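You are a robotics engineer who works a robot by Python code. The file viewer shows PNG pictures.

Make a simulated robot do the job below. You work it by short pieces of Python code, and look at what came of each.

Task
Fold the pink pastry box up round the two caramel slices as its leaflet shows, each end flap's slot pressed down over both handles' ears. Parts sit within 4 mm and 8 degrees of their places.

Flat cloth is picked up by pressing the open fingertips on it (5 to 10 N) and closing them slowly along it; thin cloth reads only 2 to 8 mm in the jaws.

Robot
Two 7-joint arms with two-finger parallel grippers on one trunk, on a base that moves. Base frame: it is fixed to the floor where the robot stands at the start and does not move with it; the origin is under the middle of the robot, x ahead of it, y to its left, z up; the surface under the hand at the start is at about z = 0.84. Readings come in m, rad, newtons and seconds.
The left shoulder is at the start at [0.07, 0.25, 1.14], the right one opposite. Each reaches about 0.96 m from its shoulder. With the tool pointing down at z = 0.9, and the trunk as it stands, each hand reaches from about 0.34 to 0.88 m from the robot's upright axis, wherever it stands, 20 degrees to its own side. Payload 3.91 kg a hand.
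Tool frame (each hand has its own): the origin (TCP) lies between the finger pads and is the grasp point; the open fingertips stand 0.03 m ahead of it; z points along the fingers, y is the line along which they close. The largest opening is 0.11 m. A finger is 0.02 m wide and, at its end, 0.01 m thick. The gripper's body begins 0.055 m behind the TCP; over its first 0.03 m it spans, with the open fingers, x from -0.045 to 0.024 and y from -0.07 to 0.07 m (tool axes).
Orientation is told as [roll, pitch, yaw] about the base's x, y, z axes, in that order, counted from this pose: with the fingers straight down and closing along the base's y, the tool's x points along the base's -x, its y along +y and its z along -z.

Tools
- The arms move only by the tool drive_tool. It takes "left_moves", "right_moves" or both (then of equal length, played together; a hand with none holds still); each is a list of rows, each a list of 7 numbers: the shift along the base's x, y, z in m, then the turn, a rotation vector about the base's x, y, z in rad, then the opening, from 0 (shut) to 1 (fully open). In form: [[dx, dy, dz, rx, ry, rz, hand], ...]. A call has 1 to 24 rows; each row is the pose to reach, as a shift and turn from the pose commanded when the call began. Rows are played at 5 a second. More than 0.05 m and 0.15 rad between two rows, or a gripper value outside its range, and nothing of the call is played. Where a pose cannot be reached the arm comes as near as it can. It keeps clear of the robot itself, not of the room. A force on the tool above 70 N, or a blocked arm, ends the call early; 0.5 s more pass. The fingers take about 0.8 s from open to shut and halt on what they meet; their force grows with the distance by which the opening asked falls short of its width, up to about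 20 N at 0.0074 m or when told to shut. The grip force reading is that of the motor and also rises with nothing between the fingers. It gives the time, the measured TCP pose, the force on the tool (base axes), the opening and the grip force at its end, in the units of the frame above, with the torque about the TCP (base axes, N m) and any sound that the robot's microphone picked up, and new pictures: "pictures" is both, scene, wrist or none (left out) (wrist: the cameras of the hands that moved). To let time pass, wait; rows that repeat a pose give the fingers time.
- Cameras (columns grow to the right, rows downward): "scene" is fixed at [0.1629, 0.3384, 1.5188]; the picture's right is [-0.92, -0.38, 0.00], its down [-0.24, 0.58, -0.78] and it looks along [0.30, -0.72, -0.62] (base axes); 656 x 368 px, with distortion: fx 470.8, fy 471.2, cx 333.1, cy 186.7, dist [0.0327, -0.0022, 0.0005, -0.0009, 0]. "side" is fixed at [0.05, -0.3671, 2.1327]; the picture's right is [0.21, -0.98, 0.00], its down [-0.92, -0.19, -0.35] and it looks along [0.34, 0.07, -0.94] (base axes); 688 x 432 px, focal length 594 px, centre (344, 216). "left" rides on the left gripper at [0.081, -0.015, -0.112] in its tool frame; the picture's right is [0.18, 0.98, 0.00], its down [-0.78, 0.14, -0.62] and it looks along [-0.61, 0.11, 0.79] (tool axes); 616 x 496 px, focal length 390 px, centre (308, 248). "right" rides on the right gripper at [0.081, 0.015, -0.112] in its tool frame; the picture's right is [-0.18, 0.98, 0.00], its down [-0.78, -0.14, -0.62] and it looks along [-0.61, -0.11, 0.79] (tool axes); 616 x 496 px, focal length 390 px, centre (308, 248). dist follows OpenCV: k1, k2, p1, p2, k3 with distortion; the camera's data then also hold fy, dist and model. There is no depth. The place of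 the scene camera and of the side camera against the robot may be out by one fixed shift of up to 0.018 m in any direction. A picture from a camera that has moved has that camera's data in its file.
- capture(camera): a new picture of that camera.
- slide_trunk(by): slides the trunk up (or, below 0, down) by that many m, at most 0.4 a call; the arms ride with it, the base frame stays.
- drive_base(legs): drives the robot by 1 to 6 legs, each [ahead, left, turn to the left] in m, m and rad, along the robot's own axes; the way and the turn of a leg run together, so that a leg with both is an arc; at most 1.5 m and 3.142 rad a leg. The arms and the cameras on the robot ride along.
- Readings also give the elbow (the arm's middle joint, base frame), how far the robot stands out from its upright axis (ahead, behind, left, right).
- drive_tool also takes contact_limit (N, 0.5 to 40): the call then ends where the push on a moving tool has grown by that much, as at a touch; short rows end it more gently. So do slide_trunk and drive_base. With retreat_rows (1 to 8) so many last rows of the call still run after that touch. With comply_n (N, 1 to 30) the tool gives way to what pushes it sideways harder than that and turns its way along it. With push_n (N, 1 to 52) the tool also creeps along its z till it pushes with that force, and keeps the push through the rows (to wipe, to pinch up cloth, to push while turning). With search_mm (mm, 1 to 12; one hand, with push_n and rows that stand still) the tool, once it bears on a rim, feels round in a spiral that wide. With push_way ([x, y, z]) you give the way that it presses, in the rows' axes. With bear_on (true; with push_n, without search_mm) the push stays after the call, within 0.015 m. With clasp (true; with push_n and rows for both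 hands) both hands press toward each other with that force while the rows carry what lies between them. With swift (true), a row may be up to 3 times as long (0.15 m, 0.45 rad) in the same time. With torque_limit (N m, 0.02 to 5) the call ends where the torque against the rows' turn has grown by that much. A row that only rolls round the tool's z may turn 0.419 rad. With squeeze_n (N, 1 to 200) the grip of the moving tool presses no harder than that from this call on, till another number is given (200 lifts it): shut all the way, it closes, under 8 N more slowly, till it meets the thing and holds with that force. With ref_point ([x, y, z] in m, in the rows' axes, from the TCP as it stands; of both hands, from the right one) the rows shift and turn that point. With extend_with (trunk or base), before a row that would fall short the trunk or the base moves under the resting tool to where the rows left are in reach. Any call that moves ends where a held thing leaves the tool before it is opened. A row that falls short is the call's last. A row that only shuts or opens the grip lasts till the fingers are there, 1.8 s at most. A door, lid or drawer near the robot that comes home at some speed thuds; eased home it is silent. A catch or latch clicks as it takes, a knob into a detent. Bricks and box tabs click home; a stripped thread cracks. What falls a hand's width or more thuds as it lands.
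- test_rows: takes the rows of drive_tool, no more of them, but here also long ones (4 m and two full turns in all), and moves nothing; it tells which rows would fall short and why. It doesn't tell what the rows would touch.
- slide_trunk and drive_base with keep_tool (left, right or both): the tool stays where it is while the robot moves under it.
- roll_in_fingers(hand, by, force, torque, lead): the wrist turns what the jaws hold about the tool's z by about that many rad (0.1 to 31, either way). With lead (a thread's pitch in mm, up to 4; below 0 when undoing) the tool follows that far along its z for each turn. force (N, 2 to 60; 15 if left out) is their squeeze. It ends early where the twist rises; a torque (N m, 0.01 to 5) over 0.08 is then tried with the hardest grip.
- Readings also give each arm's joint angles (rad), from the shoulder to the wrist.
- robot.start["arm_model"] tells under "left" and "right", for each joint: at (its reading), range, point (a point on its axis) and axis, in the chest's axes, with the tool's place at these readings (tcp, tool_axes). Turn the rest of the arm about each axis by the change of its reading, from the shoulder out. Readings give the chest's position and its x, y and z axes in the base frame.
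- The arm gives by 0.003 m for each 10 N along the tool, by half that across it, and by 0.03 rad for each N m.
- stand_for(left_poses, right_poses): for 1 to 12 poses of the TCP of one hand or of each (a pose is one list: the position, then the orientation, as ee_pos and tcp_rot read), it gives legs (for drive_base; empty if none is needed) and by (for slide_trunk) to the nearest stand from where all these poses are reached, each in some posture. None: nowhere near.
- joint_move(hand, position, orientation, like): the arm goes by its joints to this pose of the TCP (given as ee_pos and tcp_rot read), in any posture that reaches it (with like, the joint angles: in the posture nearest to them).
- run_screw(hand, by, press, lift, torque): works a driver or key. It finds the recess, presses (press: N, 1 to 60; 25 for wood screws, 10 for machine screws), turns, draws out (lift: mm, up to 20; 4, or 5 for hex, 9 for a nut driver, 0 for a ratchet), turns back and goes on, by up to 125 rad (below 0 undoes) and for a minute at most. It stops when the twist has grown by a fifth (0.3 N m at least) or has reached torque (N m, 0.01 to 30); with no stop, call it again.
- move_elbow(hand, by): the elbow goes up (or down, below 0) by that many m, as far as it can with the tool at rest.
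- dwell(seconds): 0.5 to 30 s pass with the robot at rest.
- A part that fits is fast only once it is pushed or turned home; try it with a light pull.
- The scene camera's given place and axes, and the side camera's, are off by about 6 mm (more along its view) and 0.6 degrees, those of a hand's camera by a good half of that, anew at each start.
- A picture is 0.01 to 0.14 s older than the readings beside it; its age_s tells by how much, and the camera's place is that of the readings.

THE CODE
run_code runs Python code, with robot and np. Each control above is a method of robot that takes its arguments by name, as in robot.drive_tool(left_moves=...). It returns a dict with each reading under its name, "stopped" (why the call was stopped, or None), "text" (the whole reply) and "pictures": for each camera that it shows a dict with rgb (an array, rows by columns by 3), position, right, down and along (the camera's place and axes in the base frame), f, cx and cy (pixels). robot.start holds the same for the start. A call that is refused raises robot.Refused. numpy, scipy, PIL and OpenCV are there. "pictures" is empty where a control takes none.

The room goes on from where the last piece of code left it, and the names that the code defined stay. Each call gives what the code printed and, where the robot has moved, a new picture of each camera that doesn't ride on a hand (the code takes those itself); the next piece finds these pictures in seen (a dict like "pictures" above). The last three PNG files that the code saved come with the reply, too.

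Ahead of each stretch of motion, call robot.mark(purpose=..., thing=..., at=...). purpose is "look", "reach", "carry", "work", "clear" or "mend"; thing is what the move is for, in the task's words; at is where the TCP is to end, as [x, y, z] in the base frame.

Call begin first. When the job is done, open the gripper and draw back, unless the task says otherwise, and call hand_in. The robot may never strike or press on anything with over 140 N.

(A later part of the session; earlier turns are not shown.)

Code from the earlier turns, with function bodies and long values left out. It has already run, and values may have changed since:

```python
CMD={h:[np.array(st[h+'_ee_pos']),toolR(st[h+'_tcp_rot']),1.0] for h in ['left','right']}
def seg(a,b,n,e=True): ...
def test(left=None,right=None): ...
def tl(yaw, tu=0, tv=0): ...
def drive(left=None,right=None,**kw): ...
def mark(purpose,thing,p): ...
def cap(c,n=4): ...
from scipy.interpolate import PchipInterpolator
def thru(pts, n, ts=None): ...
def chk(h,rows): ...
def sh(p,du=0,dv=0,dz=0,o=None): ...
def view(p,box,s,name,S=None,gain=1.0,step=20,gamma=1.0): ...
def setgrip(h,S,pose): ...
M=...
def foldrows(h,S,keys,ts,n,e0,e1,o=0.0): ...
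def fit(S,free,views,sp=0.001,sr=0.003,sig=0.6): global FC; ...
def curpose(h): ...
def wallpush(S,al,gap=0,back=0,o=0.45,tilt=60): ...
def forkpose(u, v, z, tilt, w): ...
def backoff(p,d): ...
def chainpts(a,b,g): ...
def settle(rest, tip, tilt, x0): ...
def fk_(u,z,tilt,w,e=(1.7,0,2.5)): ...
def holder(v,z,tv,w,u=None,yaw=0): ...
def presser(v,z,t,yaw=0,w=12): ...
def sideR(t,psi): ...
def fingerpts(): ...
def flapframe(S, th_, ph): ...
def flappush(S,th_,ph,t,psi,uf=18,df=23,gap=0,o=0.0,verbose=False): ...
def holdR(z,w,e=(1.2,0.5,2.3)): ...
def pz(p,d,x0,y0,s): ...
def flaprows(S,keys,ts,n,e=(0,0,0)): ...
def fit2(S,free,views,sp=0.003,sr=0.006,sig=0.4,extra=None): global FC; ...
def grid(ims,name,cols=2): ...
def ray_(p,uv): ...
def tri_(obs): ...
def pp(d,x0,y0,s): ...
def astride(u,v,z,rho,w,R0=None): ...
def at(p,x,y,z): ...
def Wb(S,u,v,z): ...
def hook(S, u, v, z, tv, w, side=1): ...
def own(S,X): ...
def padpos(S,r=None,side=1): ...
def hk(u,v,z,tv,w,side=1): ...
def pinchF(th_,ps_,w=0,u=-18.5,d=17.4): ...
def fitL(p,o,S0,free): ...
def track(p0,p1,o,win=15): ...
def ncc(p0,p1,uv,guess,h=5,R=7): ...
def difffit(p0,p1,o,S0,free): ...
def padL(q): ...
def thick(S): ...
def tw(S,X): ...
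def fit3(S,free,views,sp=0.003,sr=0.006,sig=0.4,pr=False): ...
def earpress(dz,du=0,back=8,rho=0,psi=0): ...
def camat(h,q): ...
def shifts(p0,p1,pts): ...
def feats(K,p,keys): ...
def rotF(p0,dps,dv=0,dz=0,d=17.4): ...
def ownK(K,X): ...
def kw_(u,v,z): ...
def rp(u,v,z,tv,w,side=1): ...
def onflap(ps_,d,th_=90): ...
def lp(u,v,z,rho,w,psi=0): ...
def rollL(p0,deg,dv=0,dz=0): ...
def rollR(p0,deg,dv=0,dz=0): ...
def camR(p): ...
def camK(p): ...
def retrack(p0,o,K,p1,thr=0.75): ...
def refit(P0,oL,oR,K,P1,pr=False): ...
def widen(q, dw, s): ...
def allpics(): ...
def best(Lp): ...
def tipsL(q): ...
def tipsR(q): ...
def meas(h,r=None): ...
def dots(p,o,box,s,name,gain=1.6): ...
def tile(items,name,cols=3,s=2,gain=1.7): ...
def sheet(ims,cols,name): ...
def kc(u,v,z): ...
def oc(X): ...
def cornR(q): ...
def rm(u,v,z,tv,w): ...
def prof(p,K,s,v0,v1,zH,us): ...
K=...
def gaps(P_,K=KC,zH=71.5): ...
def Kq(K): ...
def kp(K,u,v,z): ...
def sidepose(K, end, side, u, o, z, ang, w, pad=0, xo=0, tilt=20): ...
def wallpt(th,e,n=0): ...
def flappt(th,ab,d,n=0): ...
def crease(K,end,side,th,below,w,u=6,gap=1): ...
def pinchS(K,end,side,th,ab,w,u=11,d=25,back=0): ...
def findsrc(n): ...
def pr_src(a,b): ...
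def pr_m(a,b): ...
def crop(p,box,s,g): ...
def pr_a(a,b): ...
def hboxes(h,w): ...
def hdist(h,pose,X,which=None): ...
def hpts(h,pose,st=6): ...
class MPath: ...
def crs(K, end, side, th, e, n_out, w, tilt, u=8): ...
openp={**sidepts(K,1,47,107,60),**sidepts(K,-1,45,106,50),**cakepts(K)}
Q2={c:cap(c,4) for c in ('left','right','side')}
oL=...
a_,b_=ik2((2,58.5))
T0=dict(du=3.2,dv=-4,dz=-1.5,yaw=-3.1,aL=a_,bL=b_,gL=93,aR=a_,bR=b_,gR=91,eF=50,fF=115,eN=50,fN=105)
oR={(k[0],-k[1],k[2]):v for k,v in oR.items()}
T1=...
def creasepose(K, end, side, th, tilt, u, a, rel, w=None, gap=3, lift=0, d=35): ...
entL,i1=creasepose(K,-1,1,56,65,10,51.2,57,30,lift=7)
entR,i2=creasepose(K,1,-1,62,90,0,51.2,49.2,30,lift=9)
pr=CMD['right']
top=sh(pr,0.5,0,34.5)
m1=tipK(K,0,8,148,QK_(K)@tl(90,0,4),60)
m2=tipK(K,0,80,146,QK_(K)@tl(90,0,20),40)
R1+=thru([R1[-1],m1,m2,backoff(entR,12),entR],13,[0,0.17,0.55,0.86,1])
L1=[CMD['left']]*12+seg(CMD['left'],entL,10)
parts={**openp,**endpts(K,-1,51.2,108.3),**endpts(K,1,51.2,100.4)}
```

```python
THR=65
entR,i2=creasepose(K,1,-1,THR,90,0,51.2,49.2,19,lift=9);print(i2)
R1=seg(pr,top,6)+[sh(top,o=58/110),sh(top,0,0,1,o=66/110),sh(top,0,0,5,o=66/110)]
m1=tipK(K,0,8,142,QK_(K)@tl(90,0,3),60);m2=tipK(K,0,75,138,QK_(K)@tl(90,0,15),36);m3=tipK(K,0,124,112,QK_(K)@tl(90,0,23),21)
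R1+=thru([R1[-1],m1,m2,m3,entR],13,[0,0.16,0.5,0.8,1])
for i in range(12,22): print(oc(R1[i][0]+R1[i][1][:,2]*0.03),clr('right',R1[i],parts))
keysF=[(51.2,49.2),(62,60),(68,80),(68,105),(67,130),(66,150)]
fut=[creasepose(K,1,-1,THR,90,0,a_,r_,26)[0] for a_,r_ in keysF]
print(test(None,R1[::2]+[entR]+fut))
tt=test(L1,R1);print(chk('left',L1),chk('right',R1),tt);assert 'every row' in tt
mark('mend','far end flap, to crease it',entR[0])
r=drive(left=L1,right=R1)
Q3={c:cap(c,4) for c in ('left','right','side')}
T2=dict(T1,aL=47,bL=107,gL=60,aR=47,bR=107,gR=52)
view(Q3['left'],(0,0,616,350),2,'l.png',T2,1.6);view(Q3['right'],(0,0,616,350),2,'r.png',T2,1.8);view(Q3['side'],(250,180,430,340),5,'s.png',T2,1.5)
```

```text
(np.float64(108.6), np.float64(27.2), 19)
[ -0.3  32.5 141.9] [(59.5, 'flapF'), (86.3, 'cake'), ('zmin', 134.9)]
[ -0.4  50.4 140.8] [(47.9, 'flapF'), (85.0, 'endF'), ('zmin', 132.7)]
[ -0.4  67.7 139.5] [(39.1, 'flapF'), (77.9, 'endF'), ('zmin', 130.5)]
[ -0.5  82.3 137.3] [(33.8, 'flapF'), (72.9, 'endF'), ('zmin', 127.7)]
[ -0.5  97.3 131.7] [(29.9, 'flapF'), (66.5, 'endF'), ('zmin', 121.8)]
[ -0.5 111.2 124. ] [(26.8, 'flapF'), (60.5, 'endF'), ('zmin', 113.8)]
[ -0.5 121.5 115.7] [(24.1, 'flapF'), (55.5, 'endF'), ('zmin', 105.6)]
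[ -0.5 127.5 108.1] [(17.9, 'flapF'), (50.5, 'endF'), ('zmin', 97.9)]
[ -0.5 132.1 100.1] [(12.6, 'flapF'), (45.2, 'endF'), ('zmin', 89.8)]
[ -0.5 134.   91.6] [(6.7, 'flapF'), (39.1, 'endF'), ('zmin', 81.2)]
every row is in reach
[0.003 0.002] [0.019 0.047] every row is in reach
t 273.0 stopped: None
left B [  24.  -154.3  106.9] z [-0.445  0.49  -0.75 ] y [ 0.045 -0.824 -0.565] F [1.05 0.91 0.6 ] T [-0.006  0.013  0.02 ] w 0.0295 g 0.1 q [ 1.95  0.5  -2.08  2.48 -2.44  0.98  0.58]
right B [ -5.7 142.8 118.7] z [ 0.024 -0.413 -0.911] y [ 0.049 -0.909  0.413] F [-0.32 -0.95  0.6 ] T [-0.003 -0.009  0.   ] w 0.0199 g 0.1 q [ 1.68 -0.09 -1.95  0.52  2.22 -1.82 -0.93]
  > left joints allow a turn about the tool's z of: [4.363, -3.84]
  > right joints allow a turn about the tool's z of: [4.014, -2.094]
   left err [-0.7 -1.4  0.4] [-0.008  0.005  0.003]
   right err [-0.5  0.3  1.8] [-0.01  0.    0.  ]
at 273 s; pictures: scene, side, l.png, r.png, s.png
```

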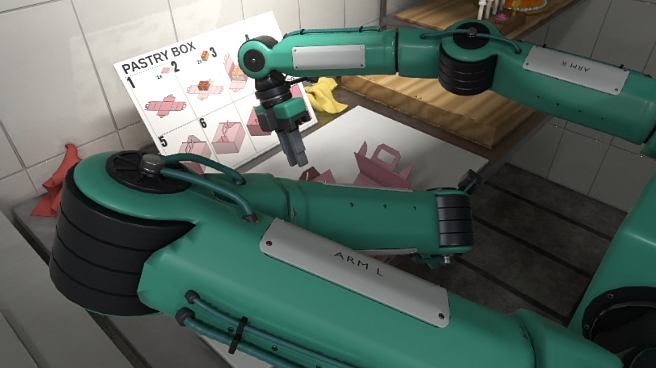

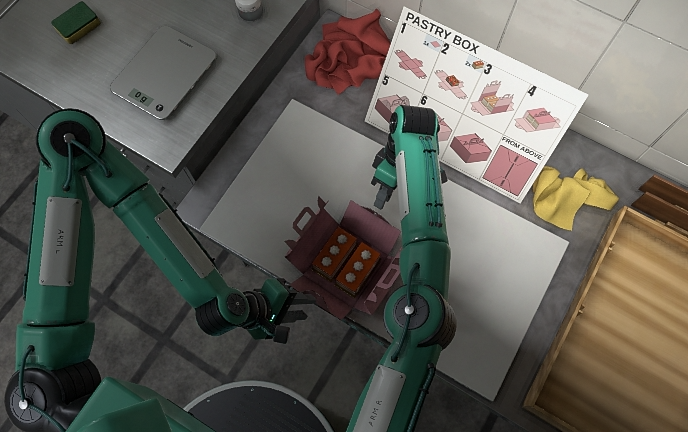

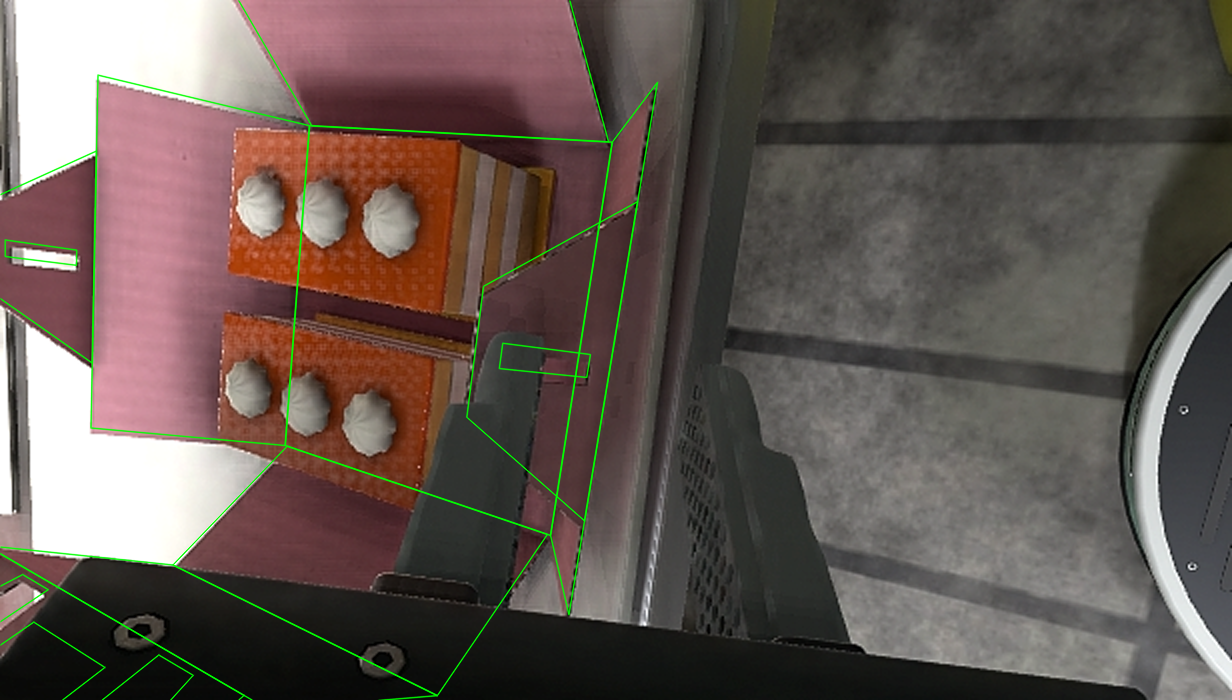

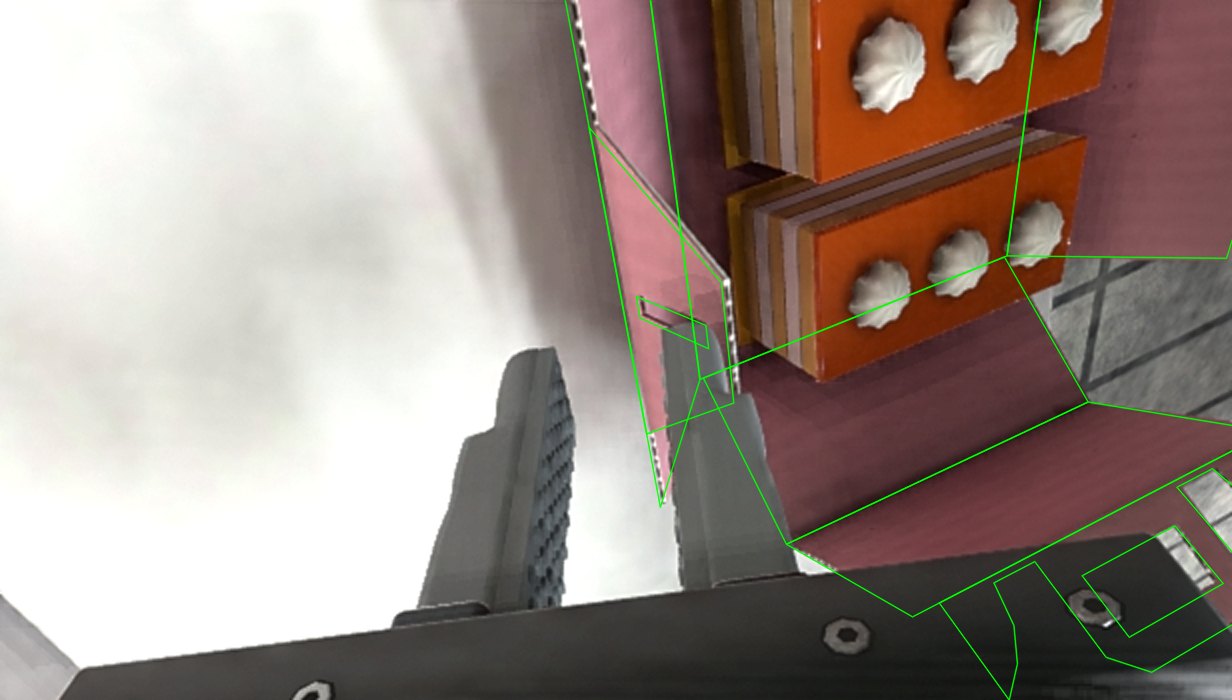

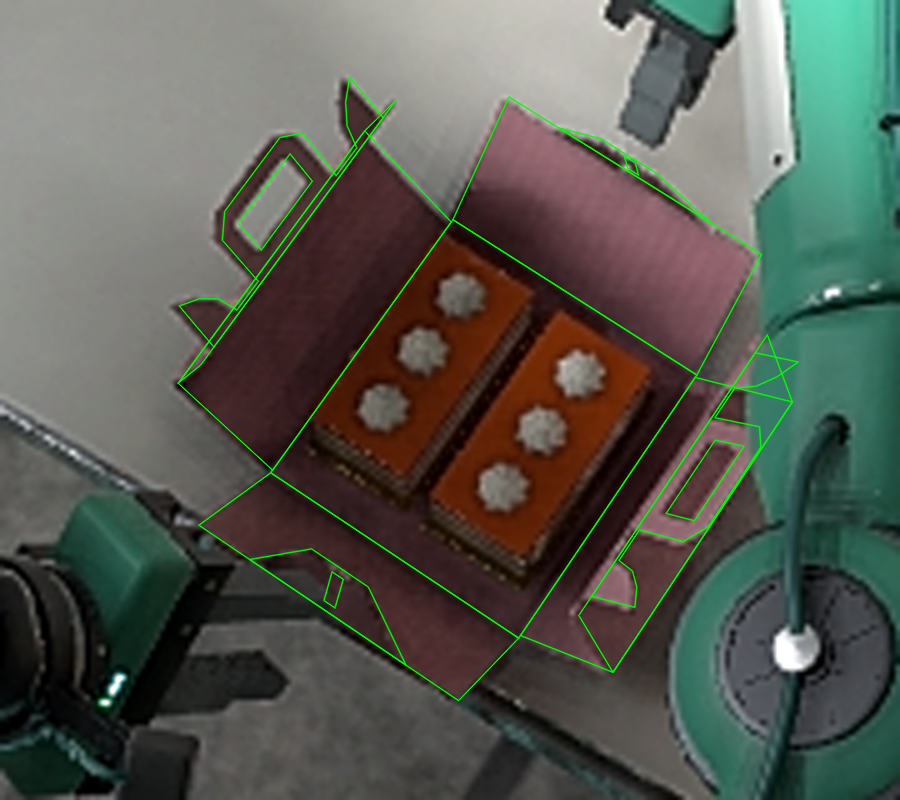

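```python
def crrows(end,side,th,tilt,u,keys,ts,n):
    f=PchipInterpolator(ts,np.array(keys,float));out=[];inf=[]
    for t in np.linspace(0,1,n+1)[1:]:
        a_,r_,g_=f(t);q,i=creasepose(K,end,side,th,tilt,u,a_,r_,None,g_);out.append(q);inf.append(tuple(map(float,i)))
    return out,inf
ts=[0,0.2,0.38,0.55,0.75,0.9,1]
kN=[(51.2,57,11),(58,68,7),(61,85,5),(61,105,4),(59,130,2),(57,150,0.5),(56,163,0)]
kF=[(51.2,49.2,10),(62,60,7),(68,80,5),(69,105,4),(68,130,2),(66,150,0.5),(65,163,0)]
Lc,iL=crrows(-1,1,56,65,10,kN,ts,13);Rc,iR=crrows(1,-1,THR,90,0,kF,ts,13)
print(iL);print(iR)
L0=creasepose(K,-1,1,56,65,10,51.2,57,None,13,lift=1.5)[0];R0_=creasepose(K,1,-1,THR,90,0,51.2,49.2,None,11,lift=2)[0]
eL=crs(K,-1,1,56,48.4,0.75,3.6,65,10);eR=topend(K,1,THR,48.4,0.75,3.6)
L=[L0]+Lc+[eL]*4;Rr=[R0_]+Rc+[eR]*4
print([clr('left',q,openp)[0] for q in L[::4]],[clr('right',q,openp)[0] for q in Rr[::4]])
tt=test(L,Rr);print(chk('left',L),chk('right',Rr),tt);assert 'every row' in tt
mark('work','creases of both end flaps',eR[0])
r=drive(left=L,right=Rr,squeeze_n=4)
Q4={c:cap(c,4) for c in ('left','right','side')}
T3=dict(T2,eN=56,fN=231,eF=65,fF=240)
view(Q4['left'],(0,0,616,350),2,'l.png',T3,1.6);view(Q4['right'],(0,0,616,350),2,'r.png',T3,1.8)
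```

```text
[(91.5, 12.7, 29.5), (87.8, 7.4, 29.6), (83.5, 3.9, 30.1), (78.2, 0.9, 30.4), (73.0, -0.6, 30.2), (69.2, -0.8, 29.8), (65.3, -0.9, 28.9), (61.7, -0.9, 27.1), (58.6, -0.5, 24.4), (55.7, -0.1, 21.1), (53.2, 0.1, 17.1), (51.0, 0.4, 12.9), (49.5, 0.8, 8.6)]
[(97.9, 25.2, 26.5), (94.7, 16.7, 26.8), (90.4, 10.1, 27.6), (84.1, 4.7, 29.0), (77.2, 1.9, 29.9), (71.0, 0.7, 29.8), (65.9, 0.2, 28.9), (62.0, -0.0, 27.0), (58.7, -0.1, 24.4), (55.7, -0.2, 21.1), (53.1, 0.1, 17.1), (51.0, 0.4, 12.9), (49.5, 0.7, 8.6)]
[(63.4, 'handleL'), (45.4, 'handleL'), (33.4, 'cake'), (27.1, 'lidL'), (25.0, 'lidL')] [(75.2, 'cake'), (49.8, 'cake'), (27.7, 'cake'), (21.2, 'cake'), (26.7, 'cake')]
[0.009 0.   ] [0.011 0.   ] every row is in reach
t 277.0 stopped: None
left B [  23.2 -117.9   66.9] z [-0.447  0.481 -0.754] y [ 0.048 -0.829 -0.557] F [-0.5   0.38 -0.5 ] T [-0.041  0.003 -0.02 ] w 0.0041 g 7.4 q [ 1.86  0.51 -2.14  2.37 -2.52  0.9   0.53]
right B [-1.3 99.2 70.9] z [ 0.022 -0.418 -0.908] y [ 0.052 -0.907  0.419] F [ 0.34 -0.54  2.7 ] T [ 0.123  0.021 -0.02 ] w 0.0051 g 3.7 q [ 1.67  0.03 -1.97  0.86  2.22 -1.64 -0.78]
  > left_mean force: [0.22, -0.21, 0.17]
  > right_mean force: [-1.09, 0.49, 2.24]
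  > left joints allow a turn about the tool's z of: [4.189, -4.014]
  > right joints allow a turn about the tool's z of: [4.014, -2.269]
   left err [0.5 0.8 1.4] [ 0.002  0.004 -0.   ]
   right err [ 1.6 -1.   0.6] [-0.004 -0.002 -0.002]
at 277 s; pictures: scene, side, l.png, r.png
```

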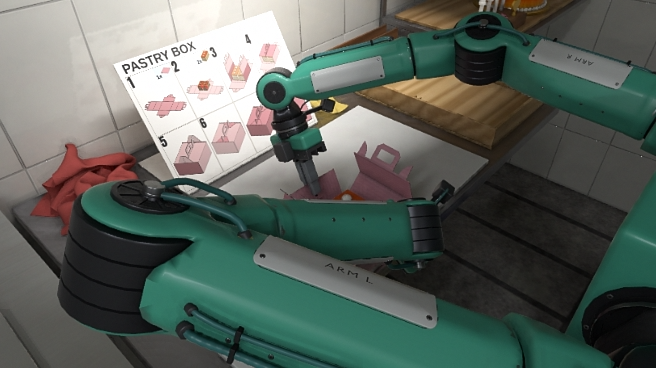

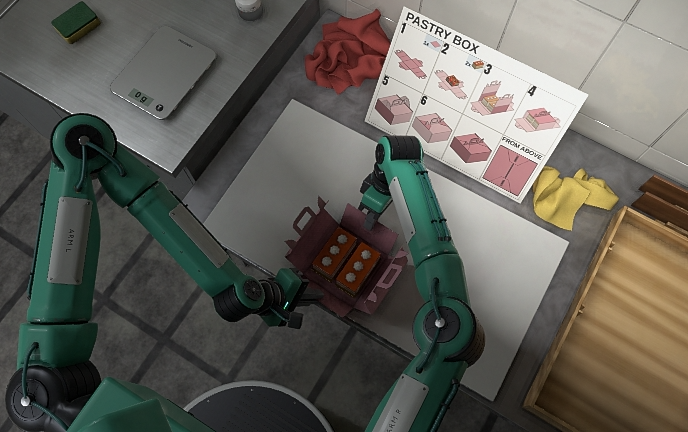

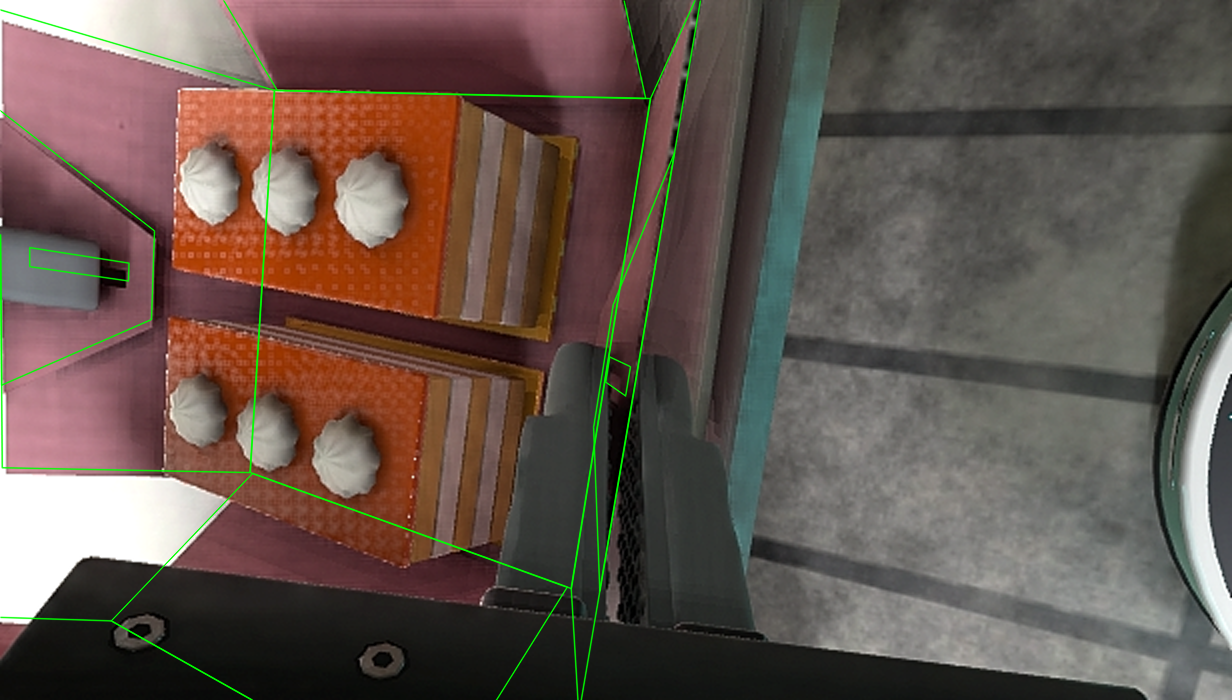

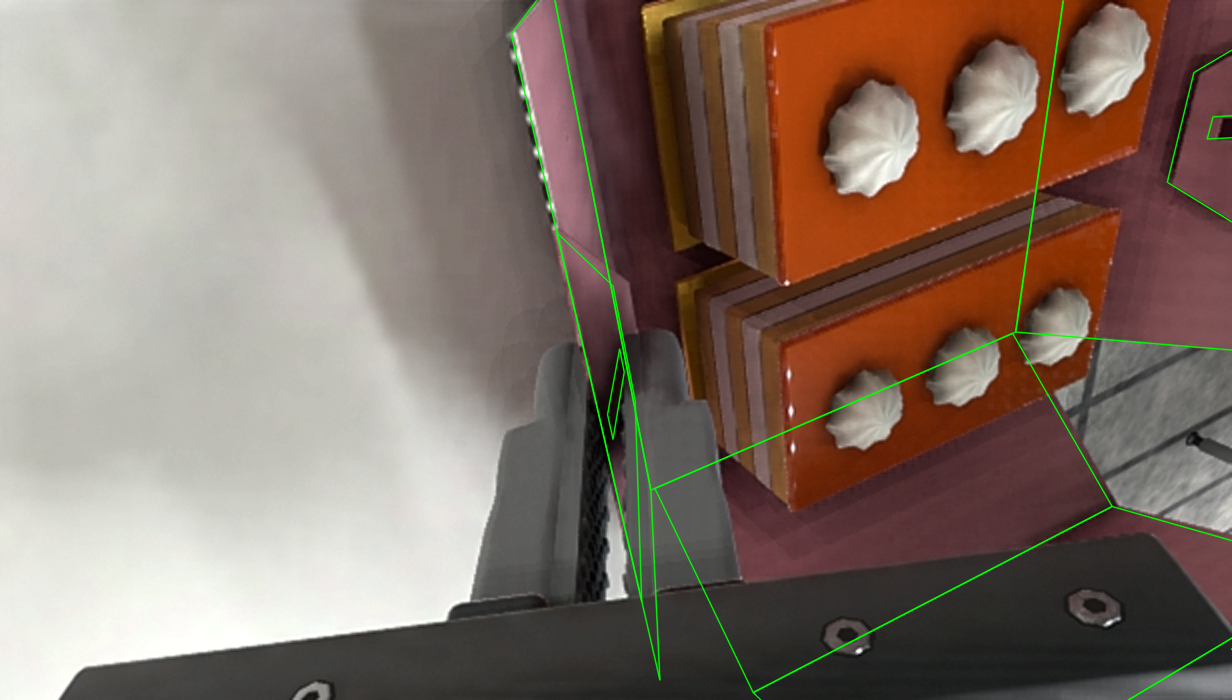

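```python
def hgrip(K,side,a,b,g,gam=35,p=7.5,sc=24.5,w=66,back=0,v=0):
    H2=np.array([66.3,0])+67.3*dirv(a)+65.3*dirv(b);tau=g+gam
    T=H2+sc*dirv(g)-p*dirv(g+90)+10*dirv(tau+90)+back*dirv(tau)
    return tipK(K,side*T[0],v,T[1],QK_(K)@tl(90,side*(90-tau)),w)
sL=(47,107,60);sR=(46,107,52)
preL=hgrip(K,1,*sL,back=31);preR=hgrip(K,-1,*sR,back=31)
oL1=[crs(K,-1,1,56,e,n,w,65,10) for e,n,w in ((49,1.5,9),(53,3,19),(62,5,28),(76,7,31))]
oR1=[topend(K,1,THR,e,n,w) for e,n,w in ((49,1.5,9),(53,4,19),(62,9,28),(76,13,31))]
L=oL1+thru([oL1[-1],crs(K,-1,1,60,108,2,36,65,16),tipK(K,55,-105,150,QK_(K)@tl(90,12,-18),50),tipK(K,88,-48,166,QK_(K)@tl(90,1,-7),62),preL],17,[0,0.16,0.45,0.75,1])
Rr=oR1+thru([oR1[-1],topend(K,1,68,106,10,36,-4),tipK(K,-45,100,148,QK_(K)@tl(90,-1,13),50),tipK(K,-88,46,164,QK_(K)@tl(90,-2,5),62),preR],17,[0,0.16,0.45,0.75,1])
parts={**openp,**endpts(K,-1,51,148),**endpts(K,1,51,148)}
for i in range(3,21): print(oc(L[i][0]+L[i][1][:,2]*0.03),clr('left',L[i],parts)[0],oc(Rr[i][0]+Rr[i][1][:,2]*0.03),clr('right',Rr[i],parts)[0],hh(L[i],Rr[i]))
print(chk('left',L),chk('right',Rr),test(L,Rr))
zs=[(35,140,50),(24,165,36),(18,187,27)]
print(test(L[::2]+[preL,hgrip(K,1,*sL)]+[hgrip(K,1,*z) for z in zs],Rr[::2]+[preR,hgrip(K,-1,*sR)]+[hgrip(K,-1,*z) for z in zs]))
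```

```text
[   0.6 -109.7   72. ] (3.6, 'flapN') [ -0.5 102.   70.6] (0.7, 'flapF') 162.9
[   2.  -111.1   85.2] (15.9, 'endN') [ -1.2 102.7  82.7] (11.7, 'flapF') 161.1
[   4.5 -112.8   97.6] (27.4, 'flapN') [ -2.9 103.6  94.2] (23.1, 'flapF') 160.3
[   8.1 -114.6  108.8] (38.4, 'flapN') [ -5.3 104.8 104.9] (33.8, 'flapF') 159.5
[  16.5 -115.5  119.5] (49.8, 'flapN') [-11.2 105.6 115.9] (44.7, 'flapF') 157.0
[  28.  -114.8  130. ] (60.5, 'flapN') [-20.1 105.6 126.9] (55.5, 'flapF') 152.3
[  40.1 -112.5  139.4] (58.2, 'lidL') [-30.4 104.5 136.9] (65.4, 'lidR') 144.4
[  50.3 -108.4  147.1] (53.2, 'handleL') [-40.2 102.3 145. ] (61.5, 'lidR') 134.9
[  56.5 -102.4  152.3] (48.6, 'handleL') [-48.1  98.4 150.4] (59.1, 'lidR') 123.1
[ 62.4 -93.2 156.9] (44.1, 'handleL') [-56.8  90.8 154.9] (54.2, 'handleR') 109.0
[ 69.1 -81.6 161. ] (41.1, 'handleL') [-66.5  80.1 159. ] (49.0, 'handleR') 94.1
[ 76.2 -68.9 164.3] (37.6, 'handleL') [-75.9  67.7 162.3] (44.3, 'handleR') 77.0
[ 83.  -56.3 166.3] (31.4, 'handleL') [-84.   54.9 164.2] (38.2, 'handleR') 48.2
[ 88.9 -45.1 166.7] (26.9, 'handleL') [-89.6  43.2 164.7] (33.7, 'handleR') 34.6
[ 93.1 -34.  166.2] (23.9, 'handleL') [-94.2  32.  164.2] (29.9, 'handleR') 39.5
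[ 95.8 -22.6 165.1] (21.1, 'handleL') [-98.7  21.1 163. ] (25.7, 'handleR') 44.1
[ 97.6 -11.1 163. ] (18.0, 'handleL') [-102.9   10.4  160.9] (21.3, 'handleR') 46.9
[ 98.8   0.2 159.8] (19.0, 'handleL') [-107.     0.   157.7] (20.5, 'handleR') 48.7
[0.015 0.063] [0.017 0.032] every row is in reach
every row is in reach
at 277 s; pictures: scene, side
```

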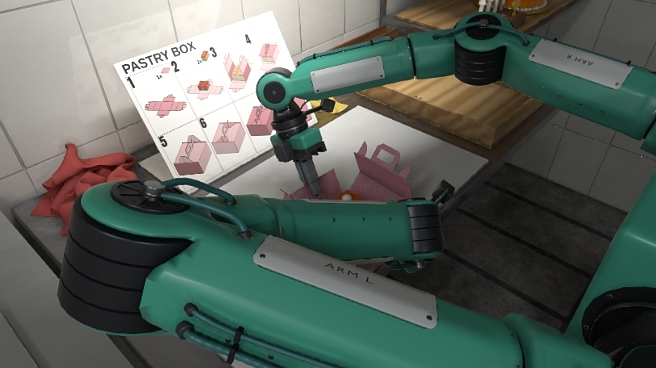

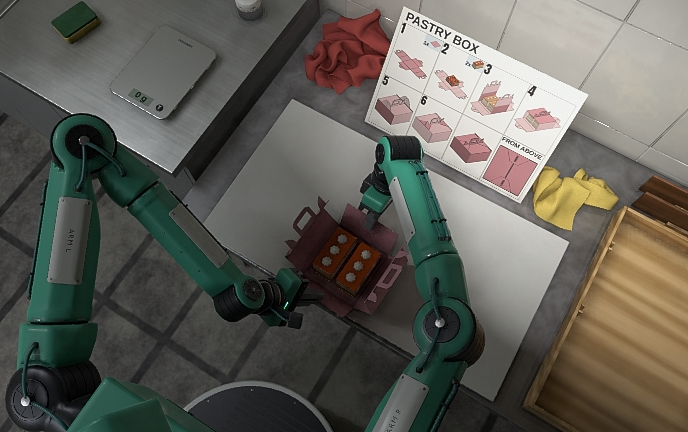

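```python
mark('reach','handles of the box',hgrip(K,-1,*sR)[0])
r=drive(left=L,right=Rr,squeeze_n=18)
Q5={c:cap(c,4) for c in ('left','right','side','scene')}
T4=dict(T1,aL=47,bL=107,gL=60,aR=46,bR=107,gR=52,eN=51,fN=148,eF=51,fF=148)
view(Q5['left'],(0,0,616,350),2,'l.png',T4,1.6);view(Q5['right'],(0,0,616,350),2,'r.png',T4,1.8);view(Q5['scene'],(250,110,470,310),5,'s.png',T4,1.5)
```

```text
t 282.6 stopped: None
left B [100.    0.7 186.7] z [ 0.088  0.006 -0.996] y [ 0.057 -0.998 -0.001] F [-0.23 -0.98  0.1 ] T [-0.026 -0.044  0.   ] w 0.0648 g 0.1 q [ 2.16  0.4  -2.12  1.74 -1.1   1.31 -0.51]
right B [-104.9  -10.   187.5] z [ 0.053  0.008 -0.999] y [ 0.057 -0.998 -0.005] F [ 0.44  0.06 -0.4 ] T [0.006 0.019 0.02 ] w 0.0659 g 0.1 q [ 2.09  0.52 -2.01  1.81  1.99 -1.28 -0.39]
  > left joints allow a turn about the tool's z of: [2.618, -3.665]
  > right joints allow a turn about the tool's z of: [3.665, -2.618]
   left err [ 0.8 -0.8 -1.1] [-0.001  0.001 -0.002]
   right err [ 0.3 -0.1  1.7] [-0.005  0.    -0.002]
at 283 s; pictures: scene, side, l.png, r.png, s.png
```

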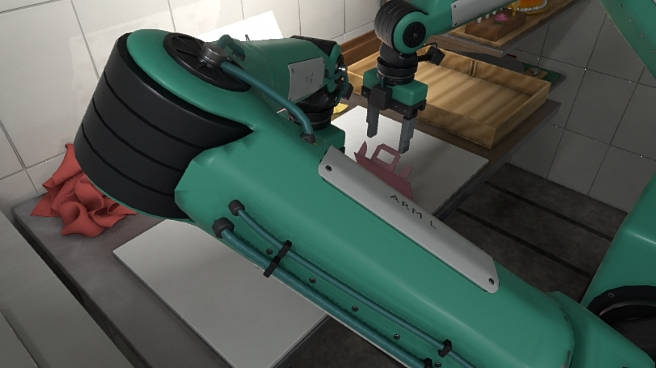

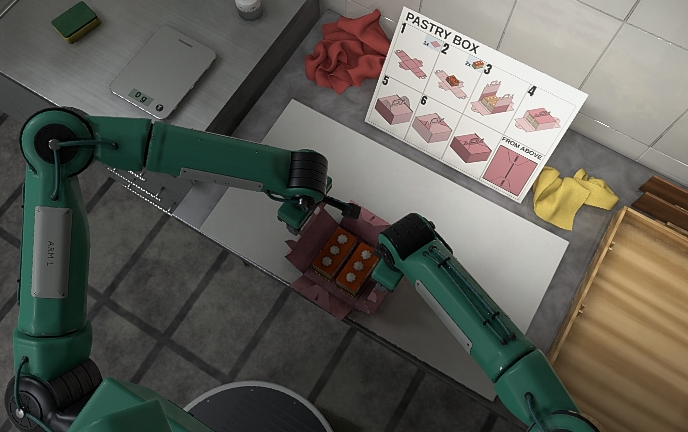

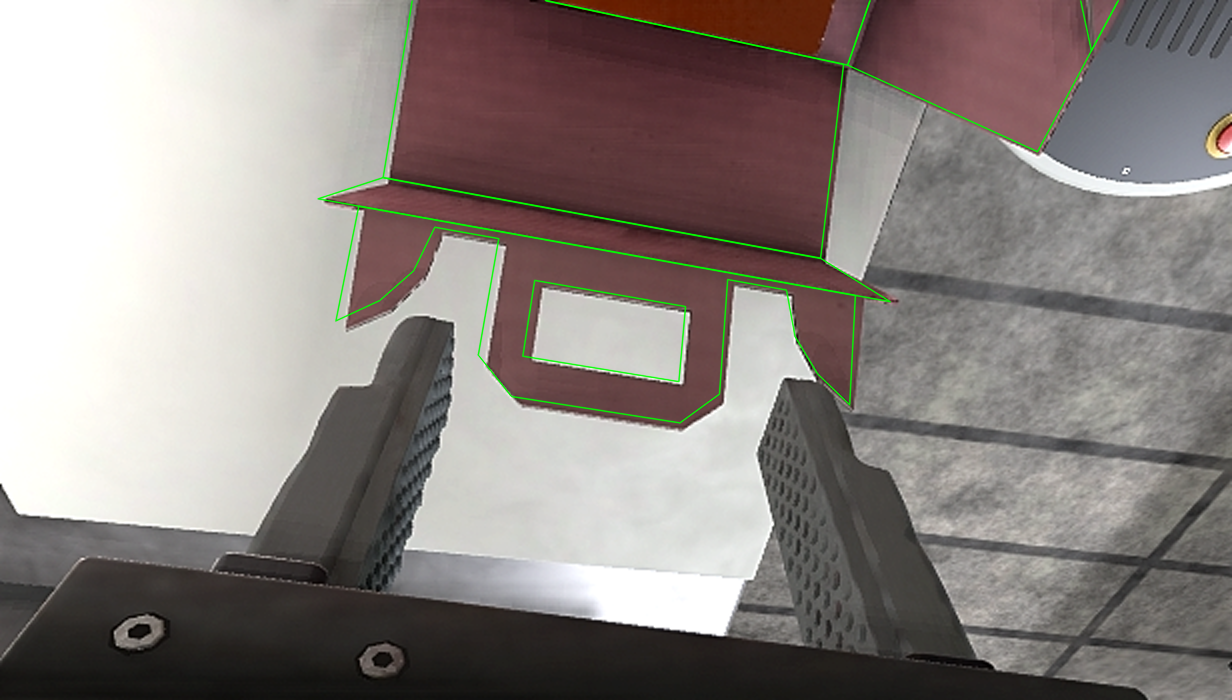

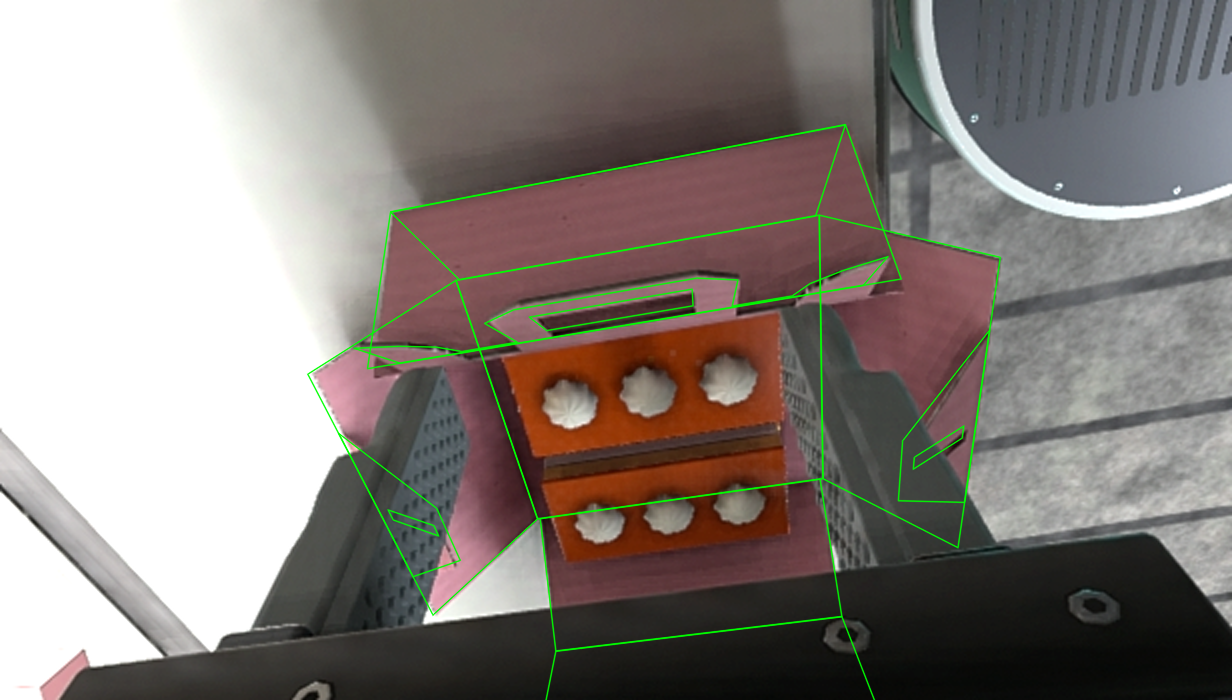

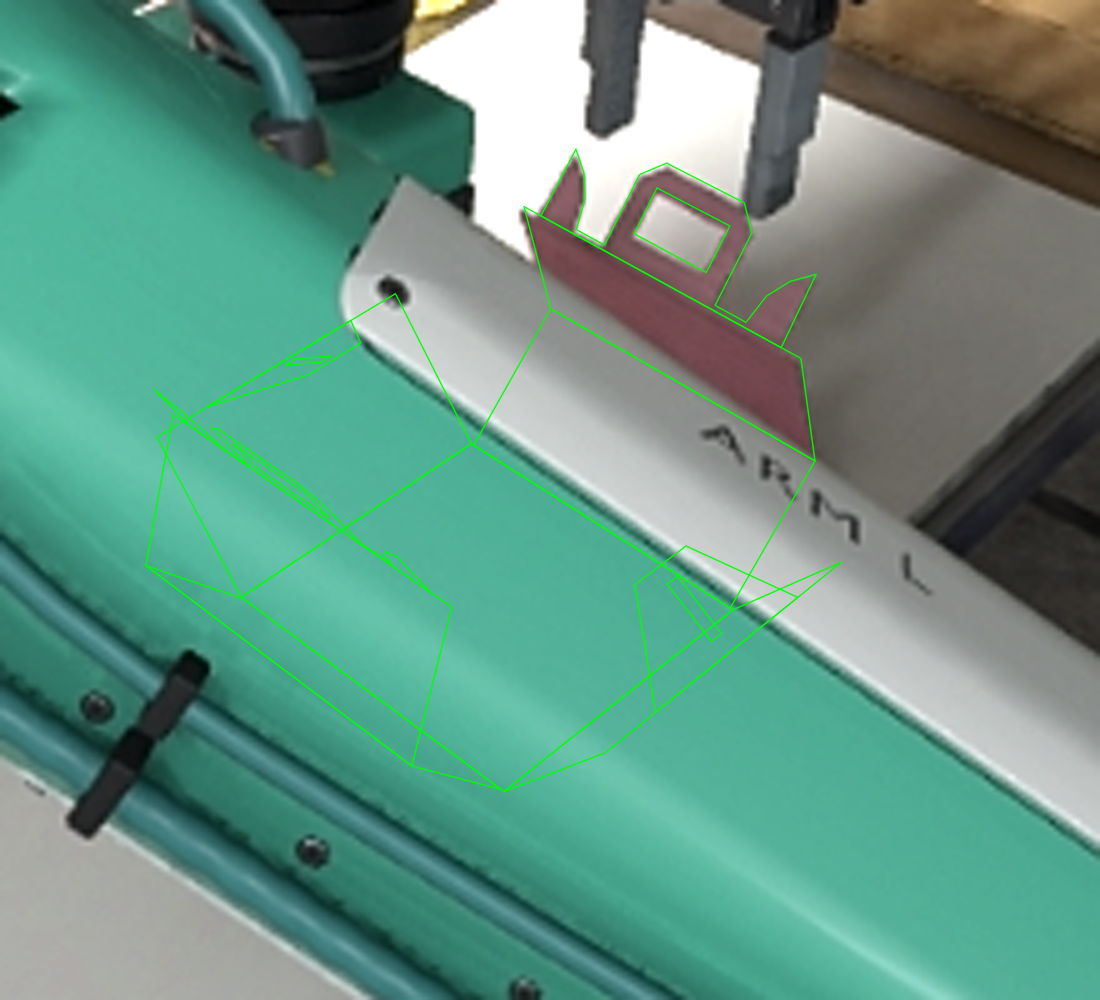

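```python
oL=pp({('lid',1,1):(324,203),('lid',1,-1):(898,302),('ear',1,1):(347,330),('ear',1,-1):(853,410),('ch',1,1):(488,365),('top',1,1):(523,406),('top',1,-1):(683,430),('ch',1,-1):(723,403),('w',1,1):(389,182),('w',1,-1):(826,260),('b',1,-1):(848,66),('ew',1,-1):(1041,153)},0,0,2)
oR=pp({('w',-1,1):(391,212),('w',-1,-1):(846,125),('lid',-1,1):(374,377),('lid',-1,-1):(902,293),('ear',-1,1):(360,345),('ear',-1,-1):(889,256),('top',-1,1):(519,303),('top',-1,-1):(697,271),('ch',-1,-1):(739,276),('ew',-1,-1):(1001,258),('ew',-1,1):(309,374),('ew',1,1):(433,613),('ft',-1,-1):(903,440),('ft',1,1):(457,566)},0,0,2)
oS=pp({('lid',-1,1):(525,209),('lid',-1,-1):(800,358),('ear',-1,1):(577,151),('ear',-1,-1):(815,275),('w',-1,-1):(814,459)},250,110,5)
T5=fit(T4,['du','dv','dz','yaw','aL','bL','gL','aR','bR','gR','eN','fN','eF','fF'],[(Q5['left'],oL),(Q5['right'],oR),(Q5['scene'],oS)],sp=0.001,sr=0.004)
view(FC[0],(130,0,560,240),3,'l.png',T5,1.6);view(FC[1],(130,40,560,320),3,'r.png',T5,1.8)
```

```text
rms 0.52 {'du': '2.2+-0.8', 'dv': '-5.1+-0.6', 'dz': '0.8+-0.6', 'yaw': '-3.1+-0.2', 'aL': '47.3+-0.5', 'bL': '107.3+-0.3', 'gL': '53.5+-0.8', 'aR': '46.5+-0.3', 'bR': '109.8+-0.3', 'gR': '45.8+-0.4', 'eN': '51.2+-0.4', 'fN': '148.2+-0.8', 'eF': '51.6+-0.5', 'fF': '143.5+-0.8'} [ 0.7 -1.   1.3  0.2  1.2 -0.7 -0.3 -0.7  0.9  1.  -0.1  1. ]
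at 283 s; pictures: l.png, r.png
```

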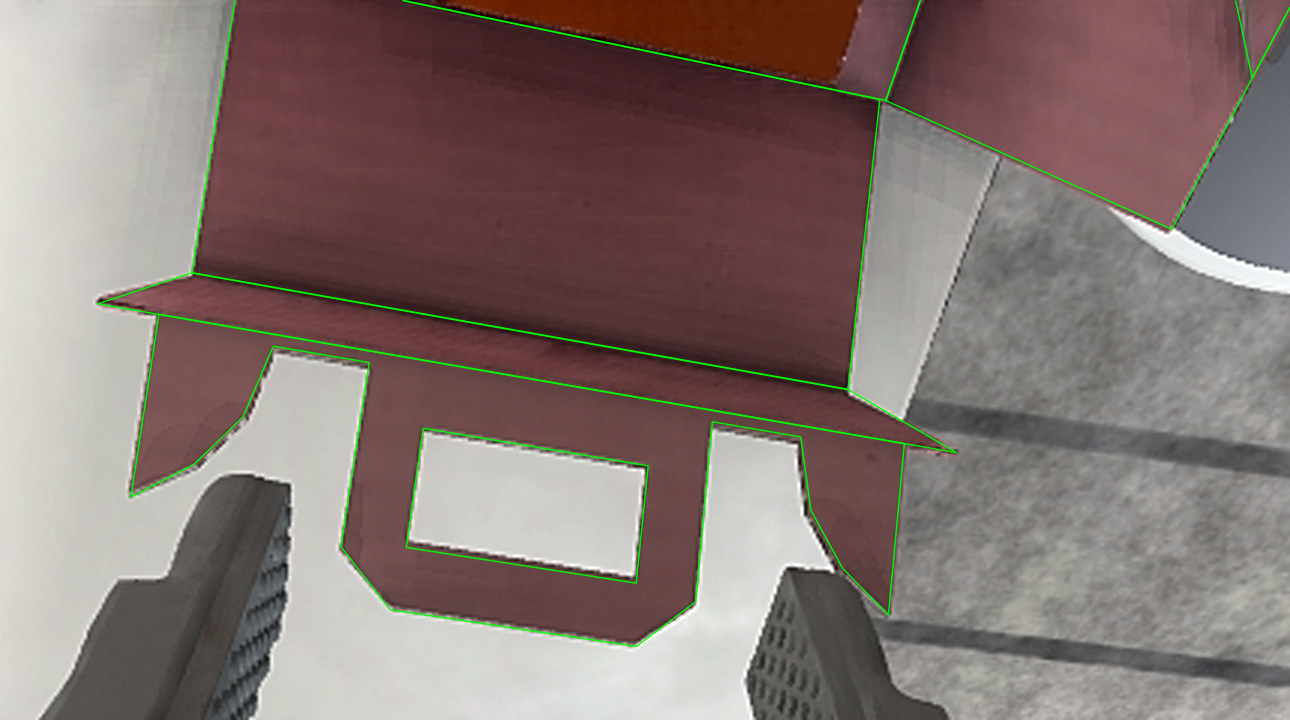

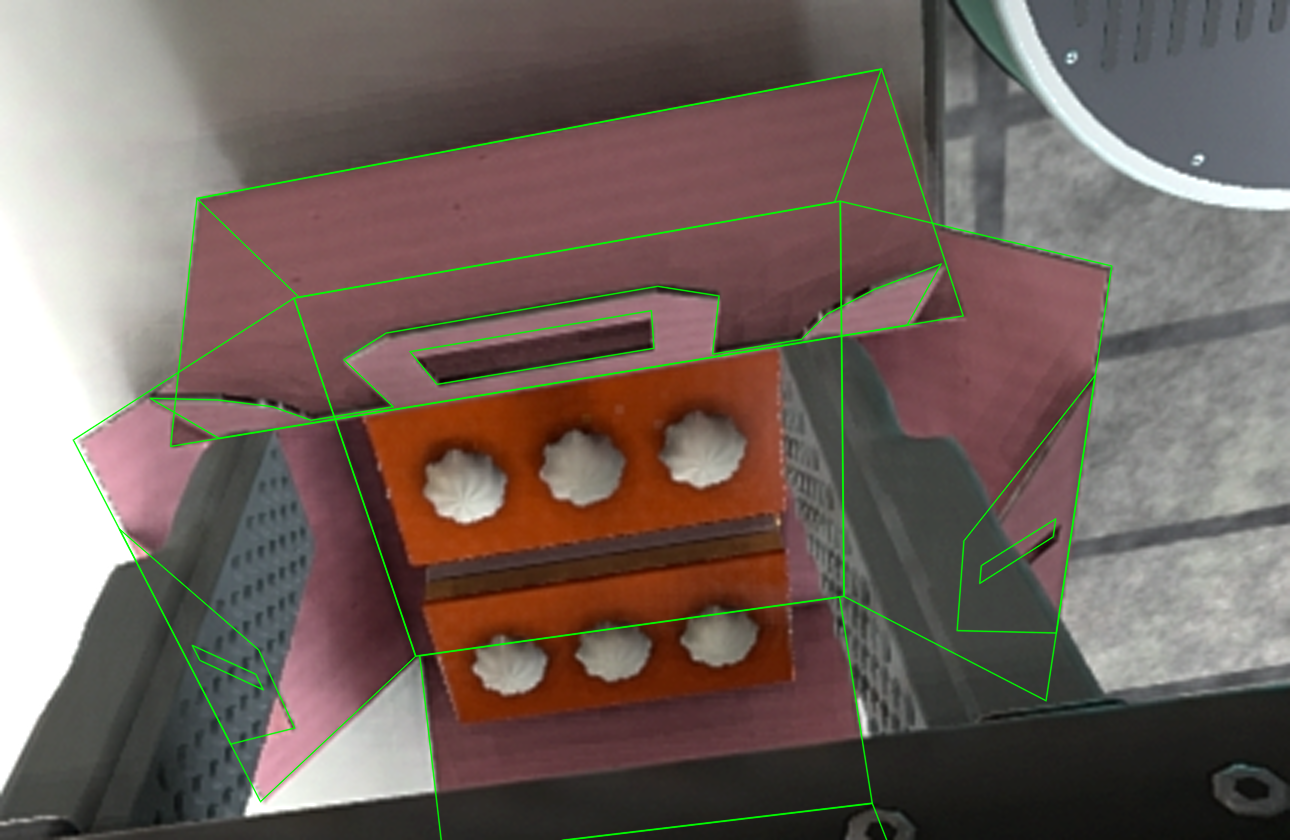

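```python
def camdelta(p0,p1,X):
    R0=np.array([p0['right'],p0['down'],p0['along']]);R1=np.array([p1['right'],p1['down'],p1['along']]);Rn=R1.T@R0
    return (p1['position']+Rn@(X-p0['position'])-X)@M*1000
def KT_(T): return dict(du=T['du'],dv=T['dv'],dz=T['dz']+0.75,yaw=T['yaw'])
K5_=KT_(T5)
dl=camdelta(Q5['left'],FC[0],meas('left')[0]+meas('left')[1][:,2]*0.05);dr=camdelta(Q5['right'],FC[1],meas('right')[0]+meas('right')[1][:,2]*0.05);print(dl.round(1),dr.round(1))
sL=(T5['aL'],T5['bL'],T5['gL']);sR=(T5['aR'],T5['bR'],T5['gR'])
gL_=sh(hgrip(K5_,1,*sL),*(-dl-np.array([0.3,0,1.0])));gR_=sh(hgrip(K5_,-1,*sR),*(-dr-np.array([0,0,1.3])))
L=seg(CMD['left'],gL_,6)+[sh(gL_,o=w/110) for w in (60,52,46,46,46)];Rr=seg(CMD['right'],gR_,6)+[sh(gR_,o=w/110) for w in (60,52,46,46,46)]
pt={**sidepts(K5_,1,*sL),**sidepts(K5_,-1,*sR)}
print([clr('left',q,pt)[0] for q in L[:6]],[clr('right',q,pt)[0] for q in Rr[:6]],hh(gL_,gR_))
tt=test(L,Rr);print(chk('left',L),chk('right',Rr),tt);assert 'every row' in tt
mark('reach','handles of the box',gR_[0])
r=drive(left=L,right=Rr,squeeze_n=18)
Q6={c:cap(c,4) for c in ('left','right','side')}
view(Q6['left'],(100,0,560,280),3,'l.png',None,1.6);view(Q6['right'],(100,0,560,320),3,'r.png',None,1.8)
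```

```text
[-0.8  0.5  1.2] [-0.1 -0.5  1.2]
[(15.2, 'handleL'), (10.4, 'handleL'), (5.4, 'handleL'), (4.8, 'handleL'), (4.4, 'handleL'), (2.6, 'handleL')] [(15.6, 'handleR'), (10.7, 'handleR'), (5.2, 'handleR'), (4.1, 'handleR'), (4.2, 'handleR'), (2.4, 'handleR')] 78.7
[0.007 0.023] [0.007 0.022] every row is in reach
t 285.6 stopped: None
left B [107.2  -1.3 156.5] z [-0.024  0.001 -1.   ] y [ 0.057 -0.998 -0.002] F [-0.2  -1.83  0.3 ] T [ 0.025 -0.019 -0.23 ] w 0.0551 g 17.6 q [ 2.11  0.47 -2.13  1.78 -1.13  1.19 -0.53]
right B [-105.8  -10.8  152.9] z [ 0.165  0.017 -0.986] y [ 0.056 -0.998 -0.008] F [ 0.48  1.42 -0.4 ] T [0.076 0.006 0.03 ] w 0.0556 g 17.5 q [ 2.03  0.58 -2.01  1.85  1.95 -1.15 -0.4 ]
  > left_mean force: [-0.79, 0.37, 0.28]
  > right_mean force: [0.25, -0.36, -0.01]
  > left joints allow a turn about the tool's z of: [2.443, -3.84]
  > right joints allow a turn about the tool's z of: [3.665, -2.618]
   left err [ 0.8 -1.2  0.6] [-0.002  0.003 -0.003]
   right err [-0.3 -0.5  0.7] [-0.008  0.004 -0.002]
at 286 s; pictures: scene, side, l.png, r.png
```

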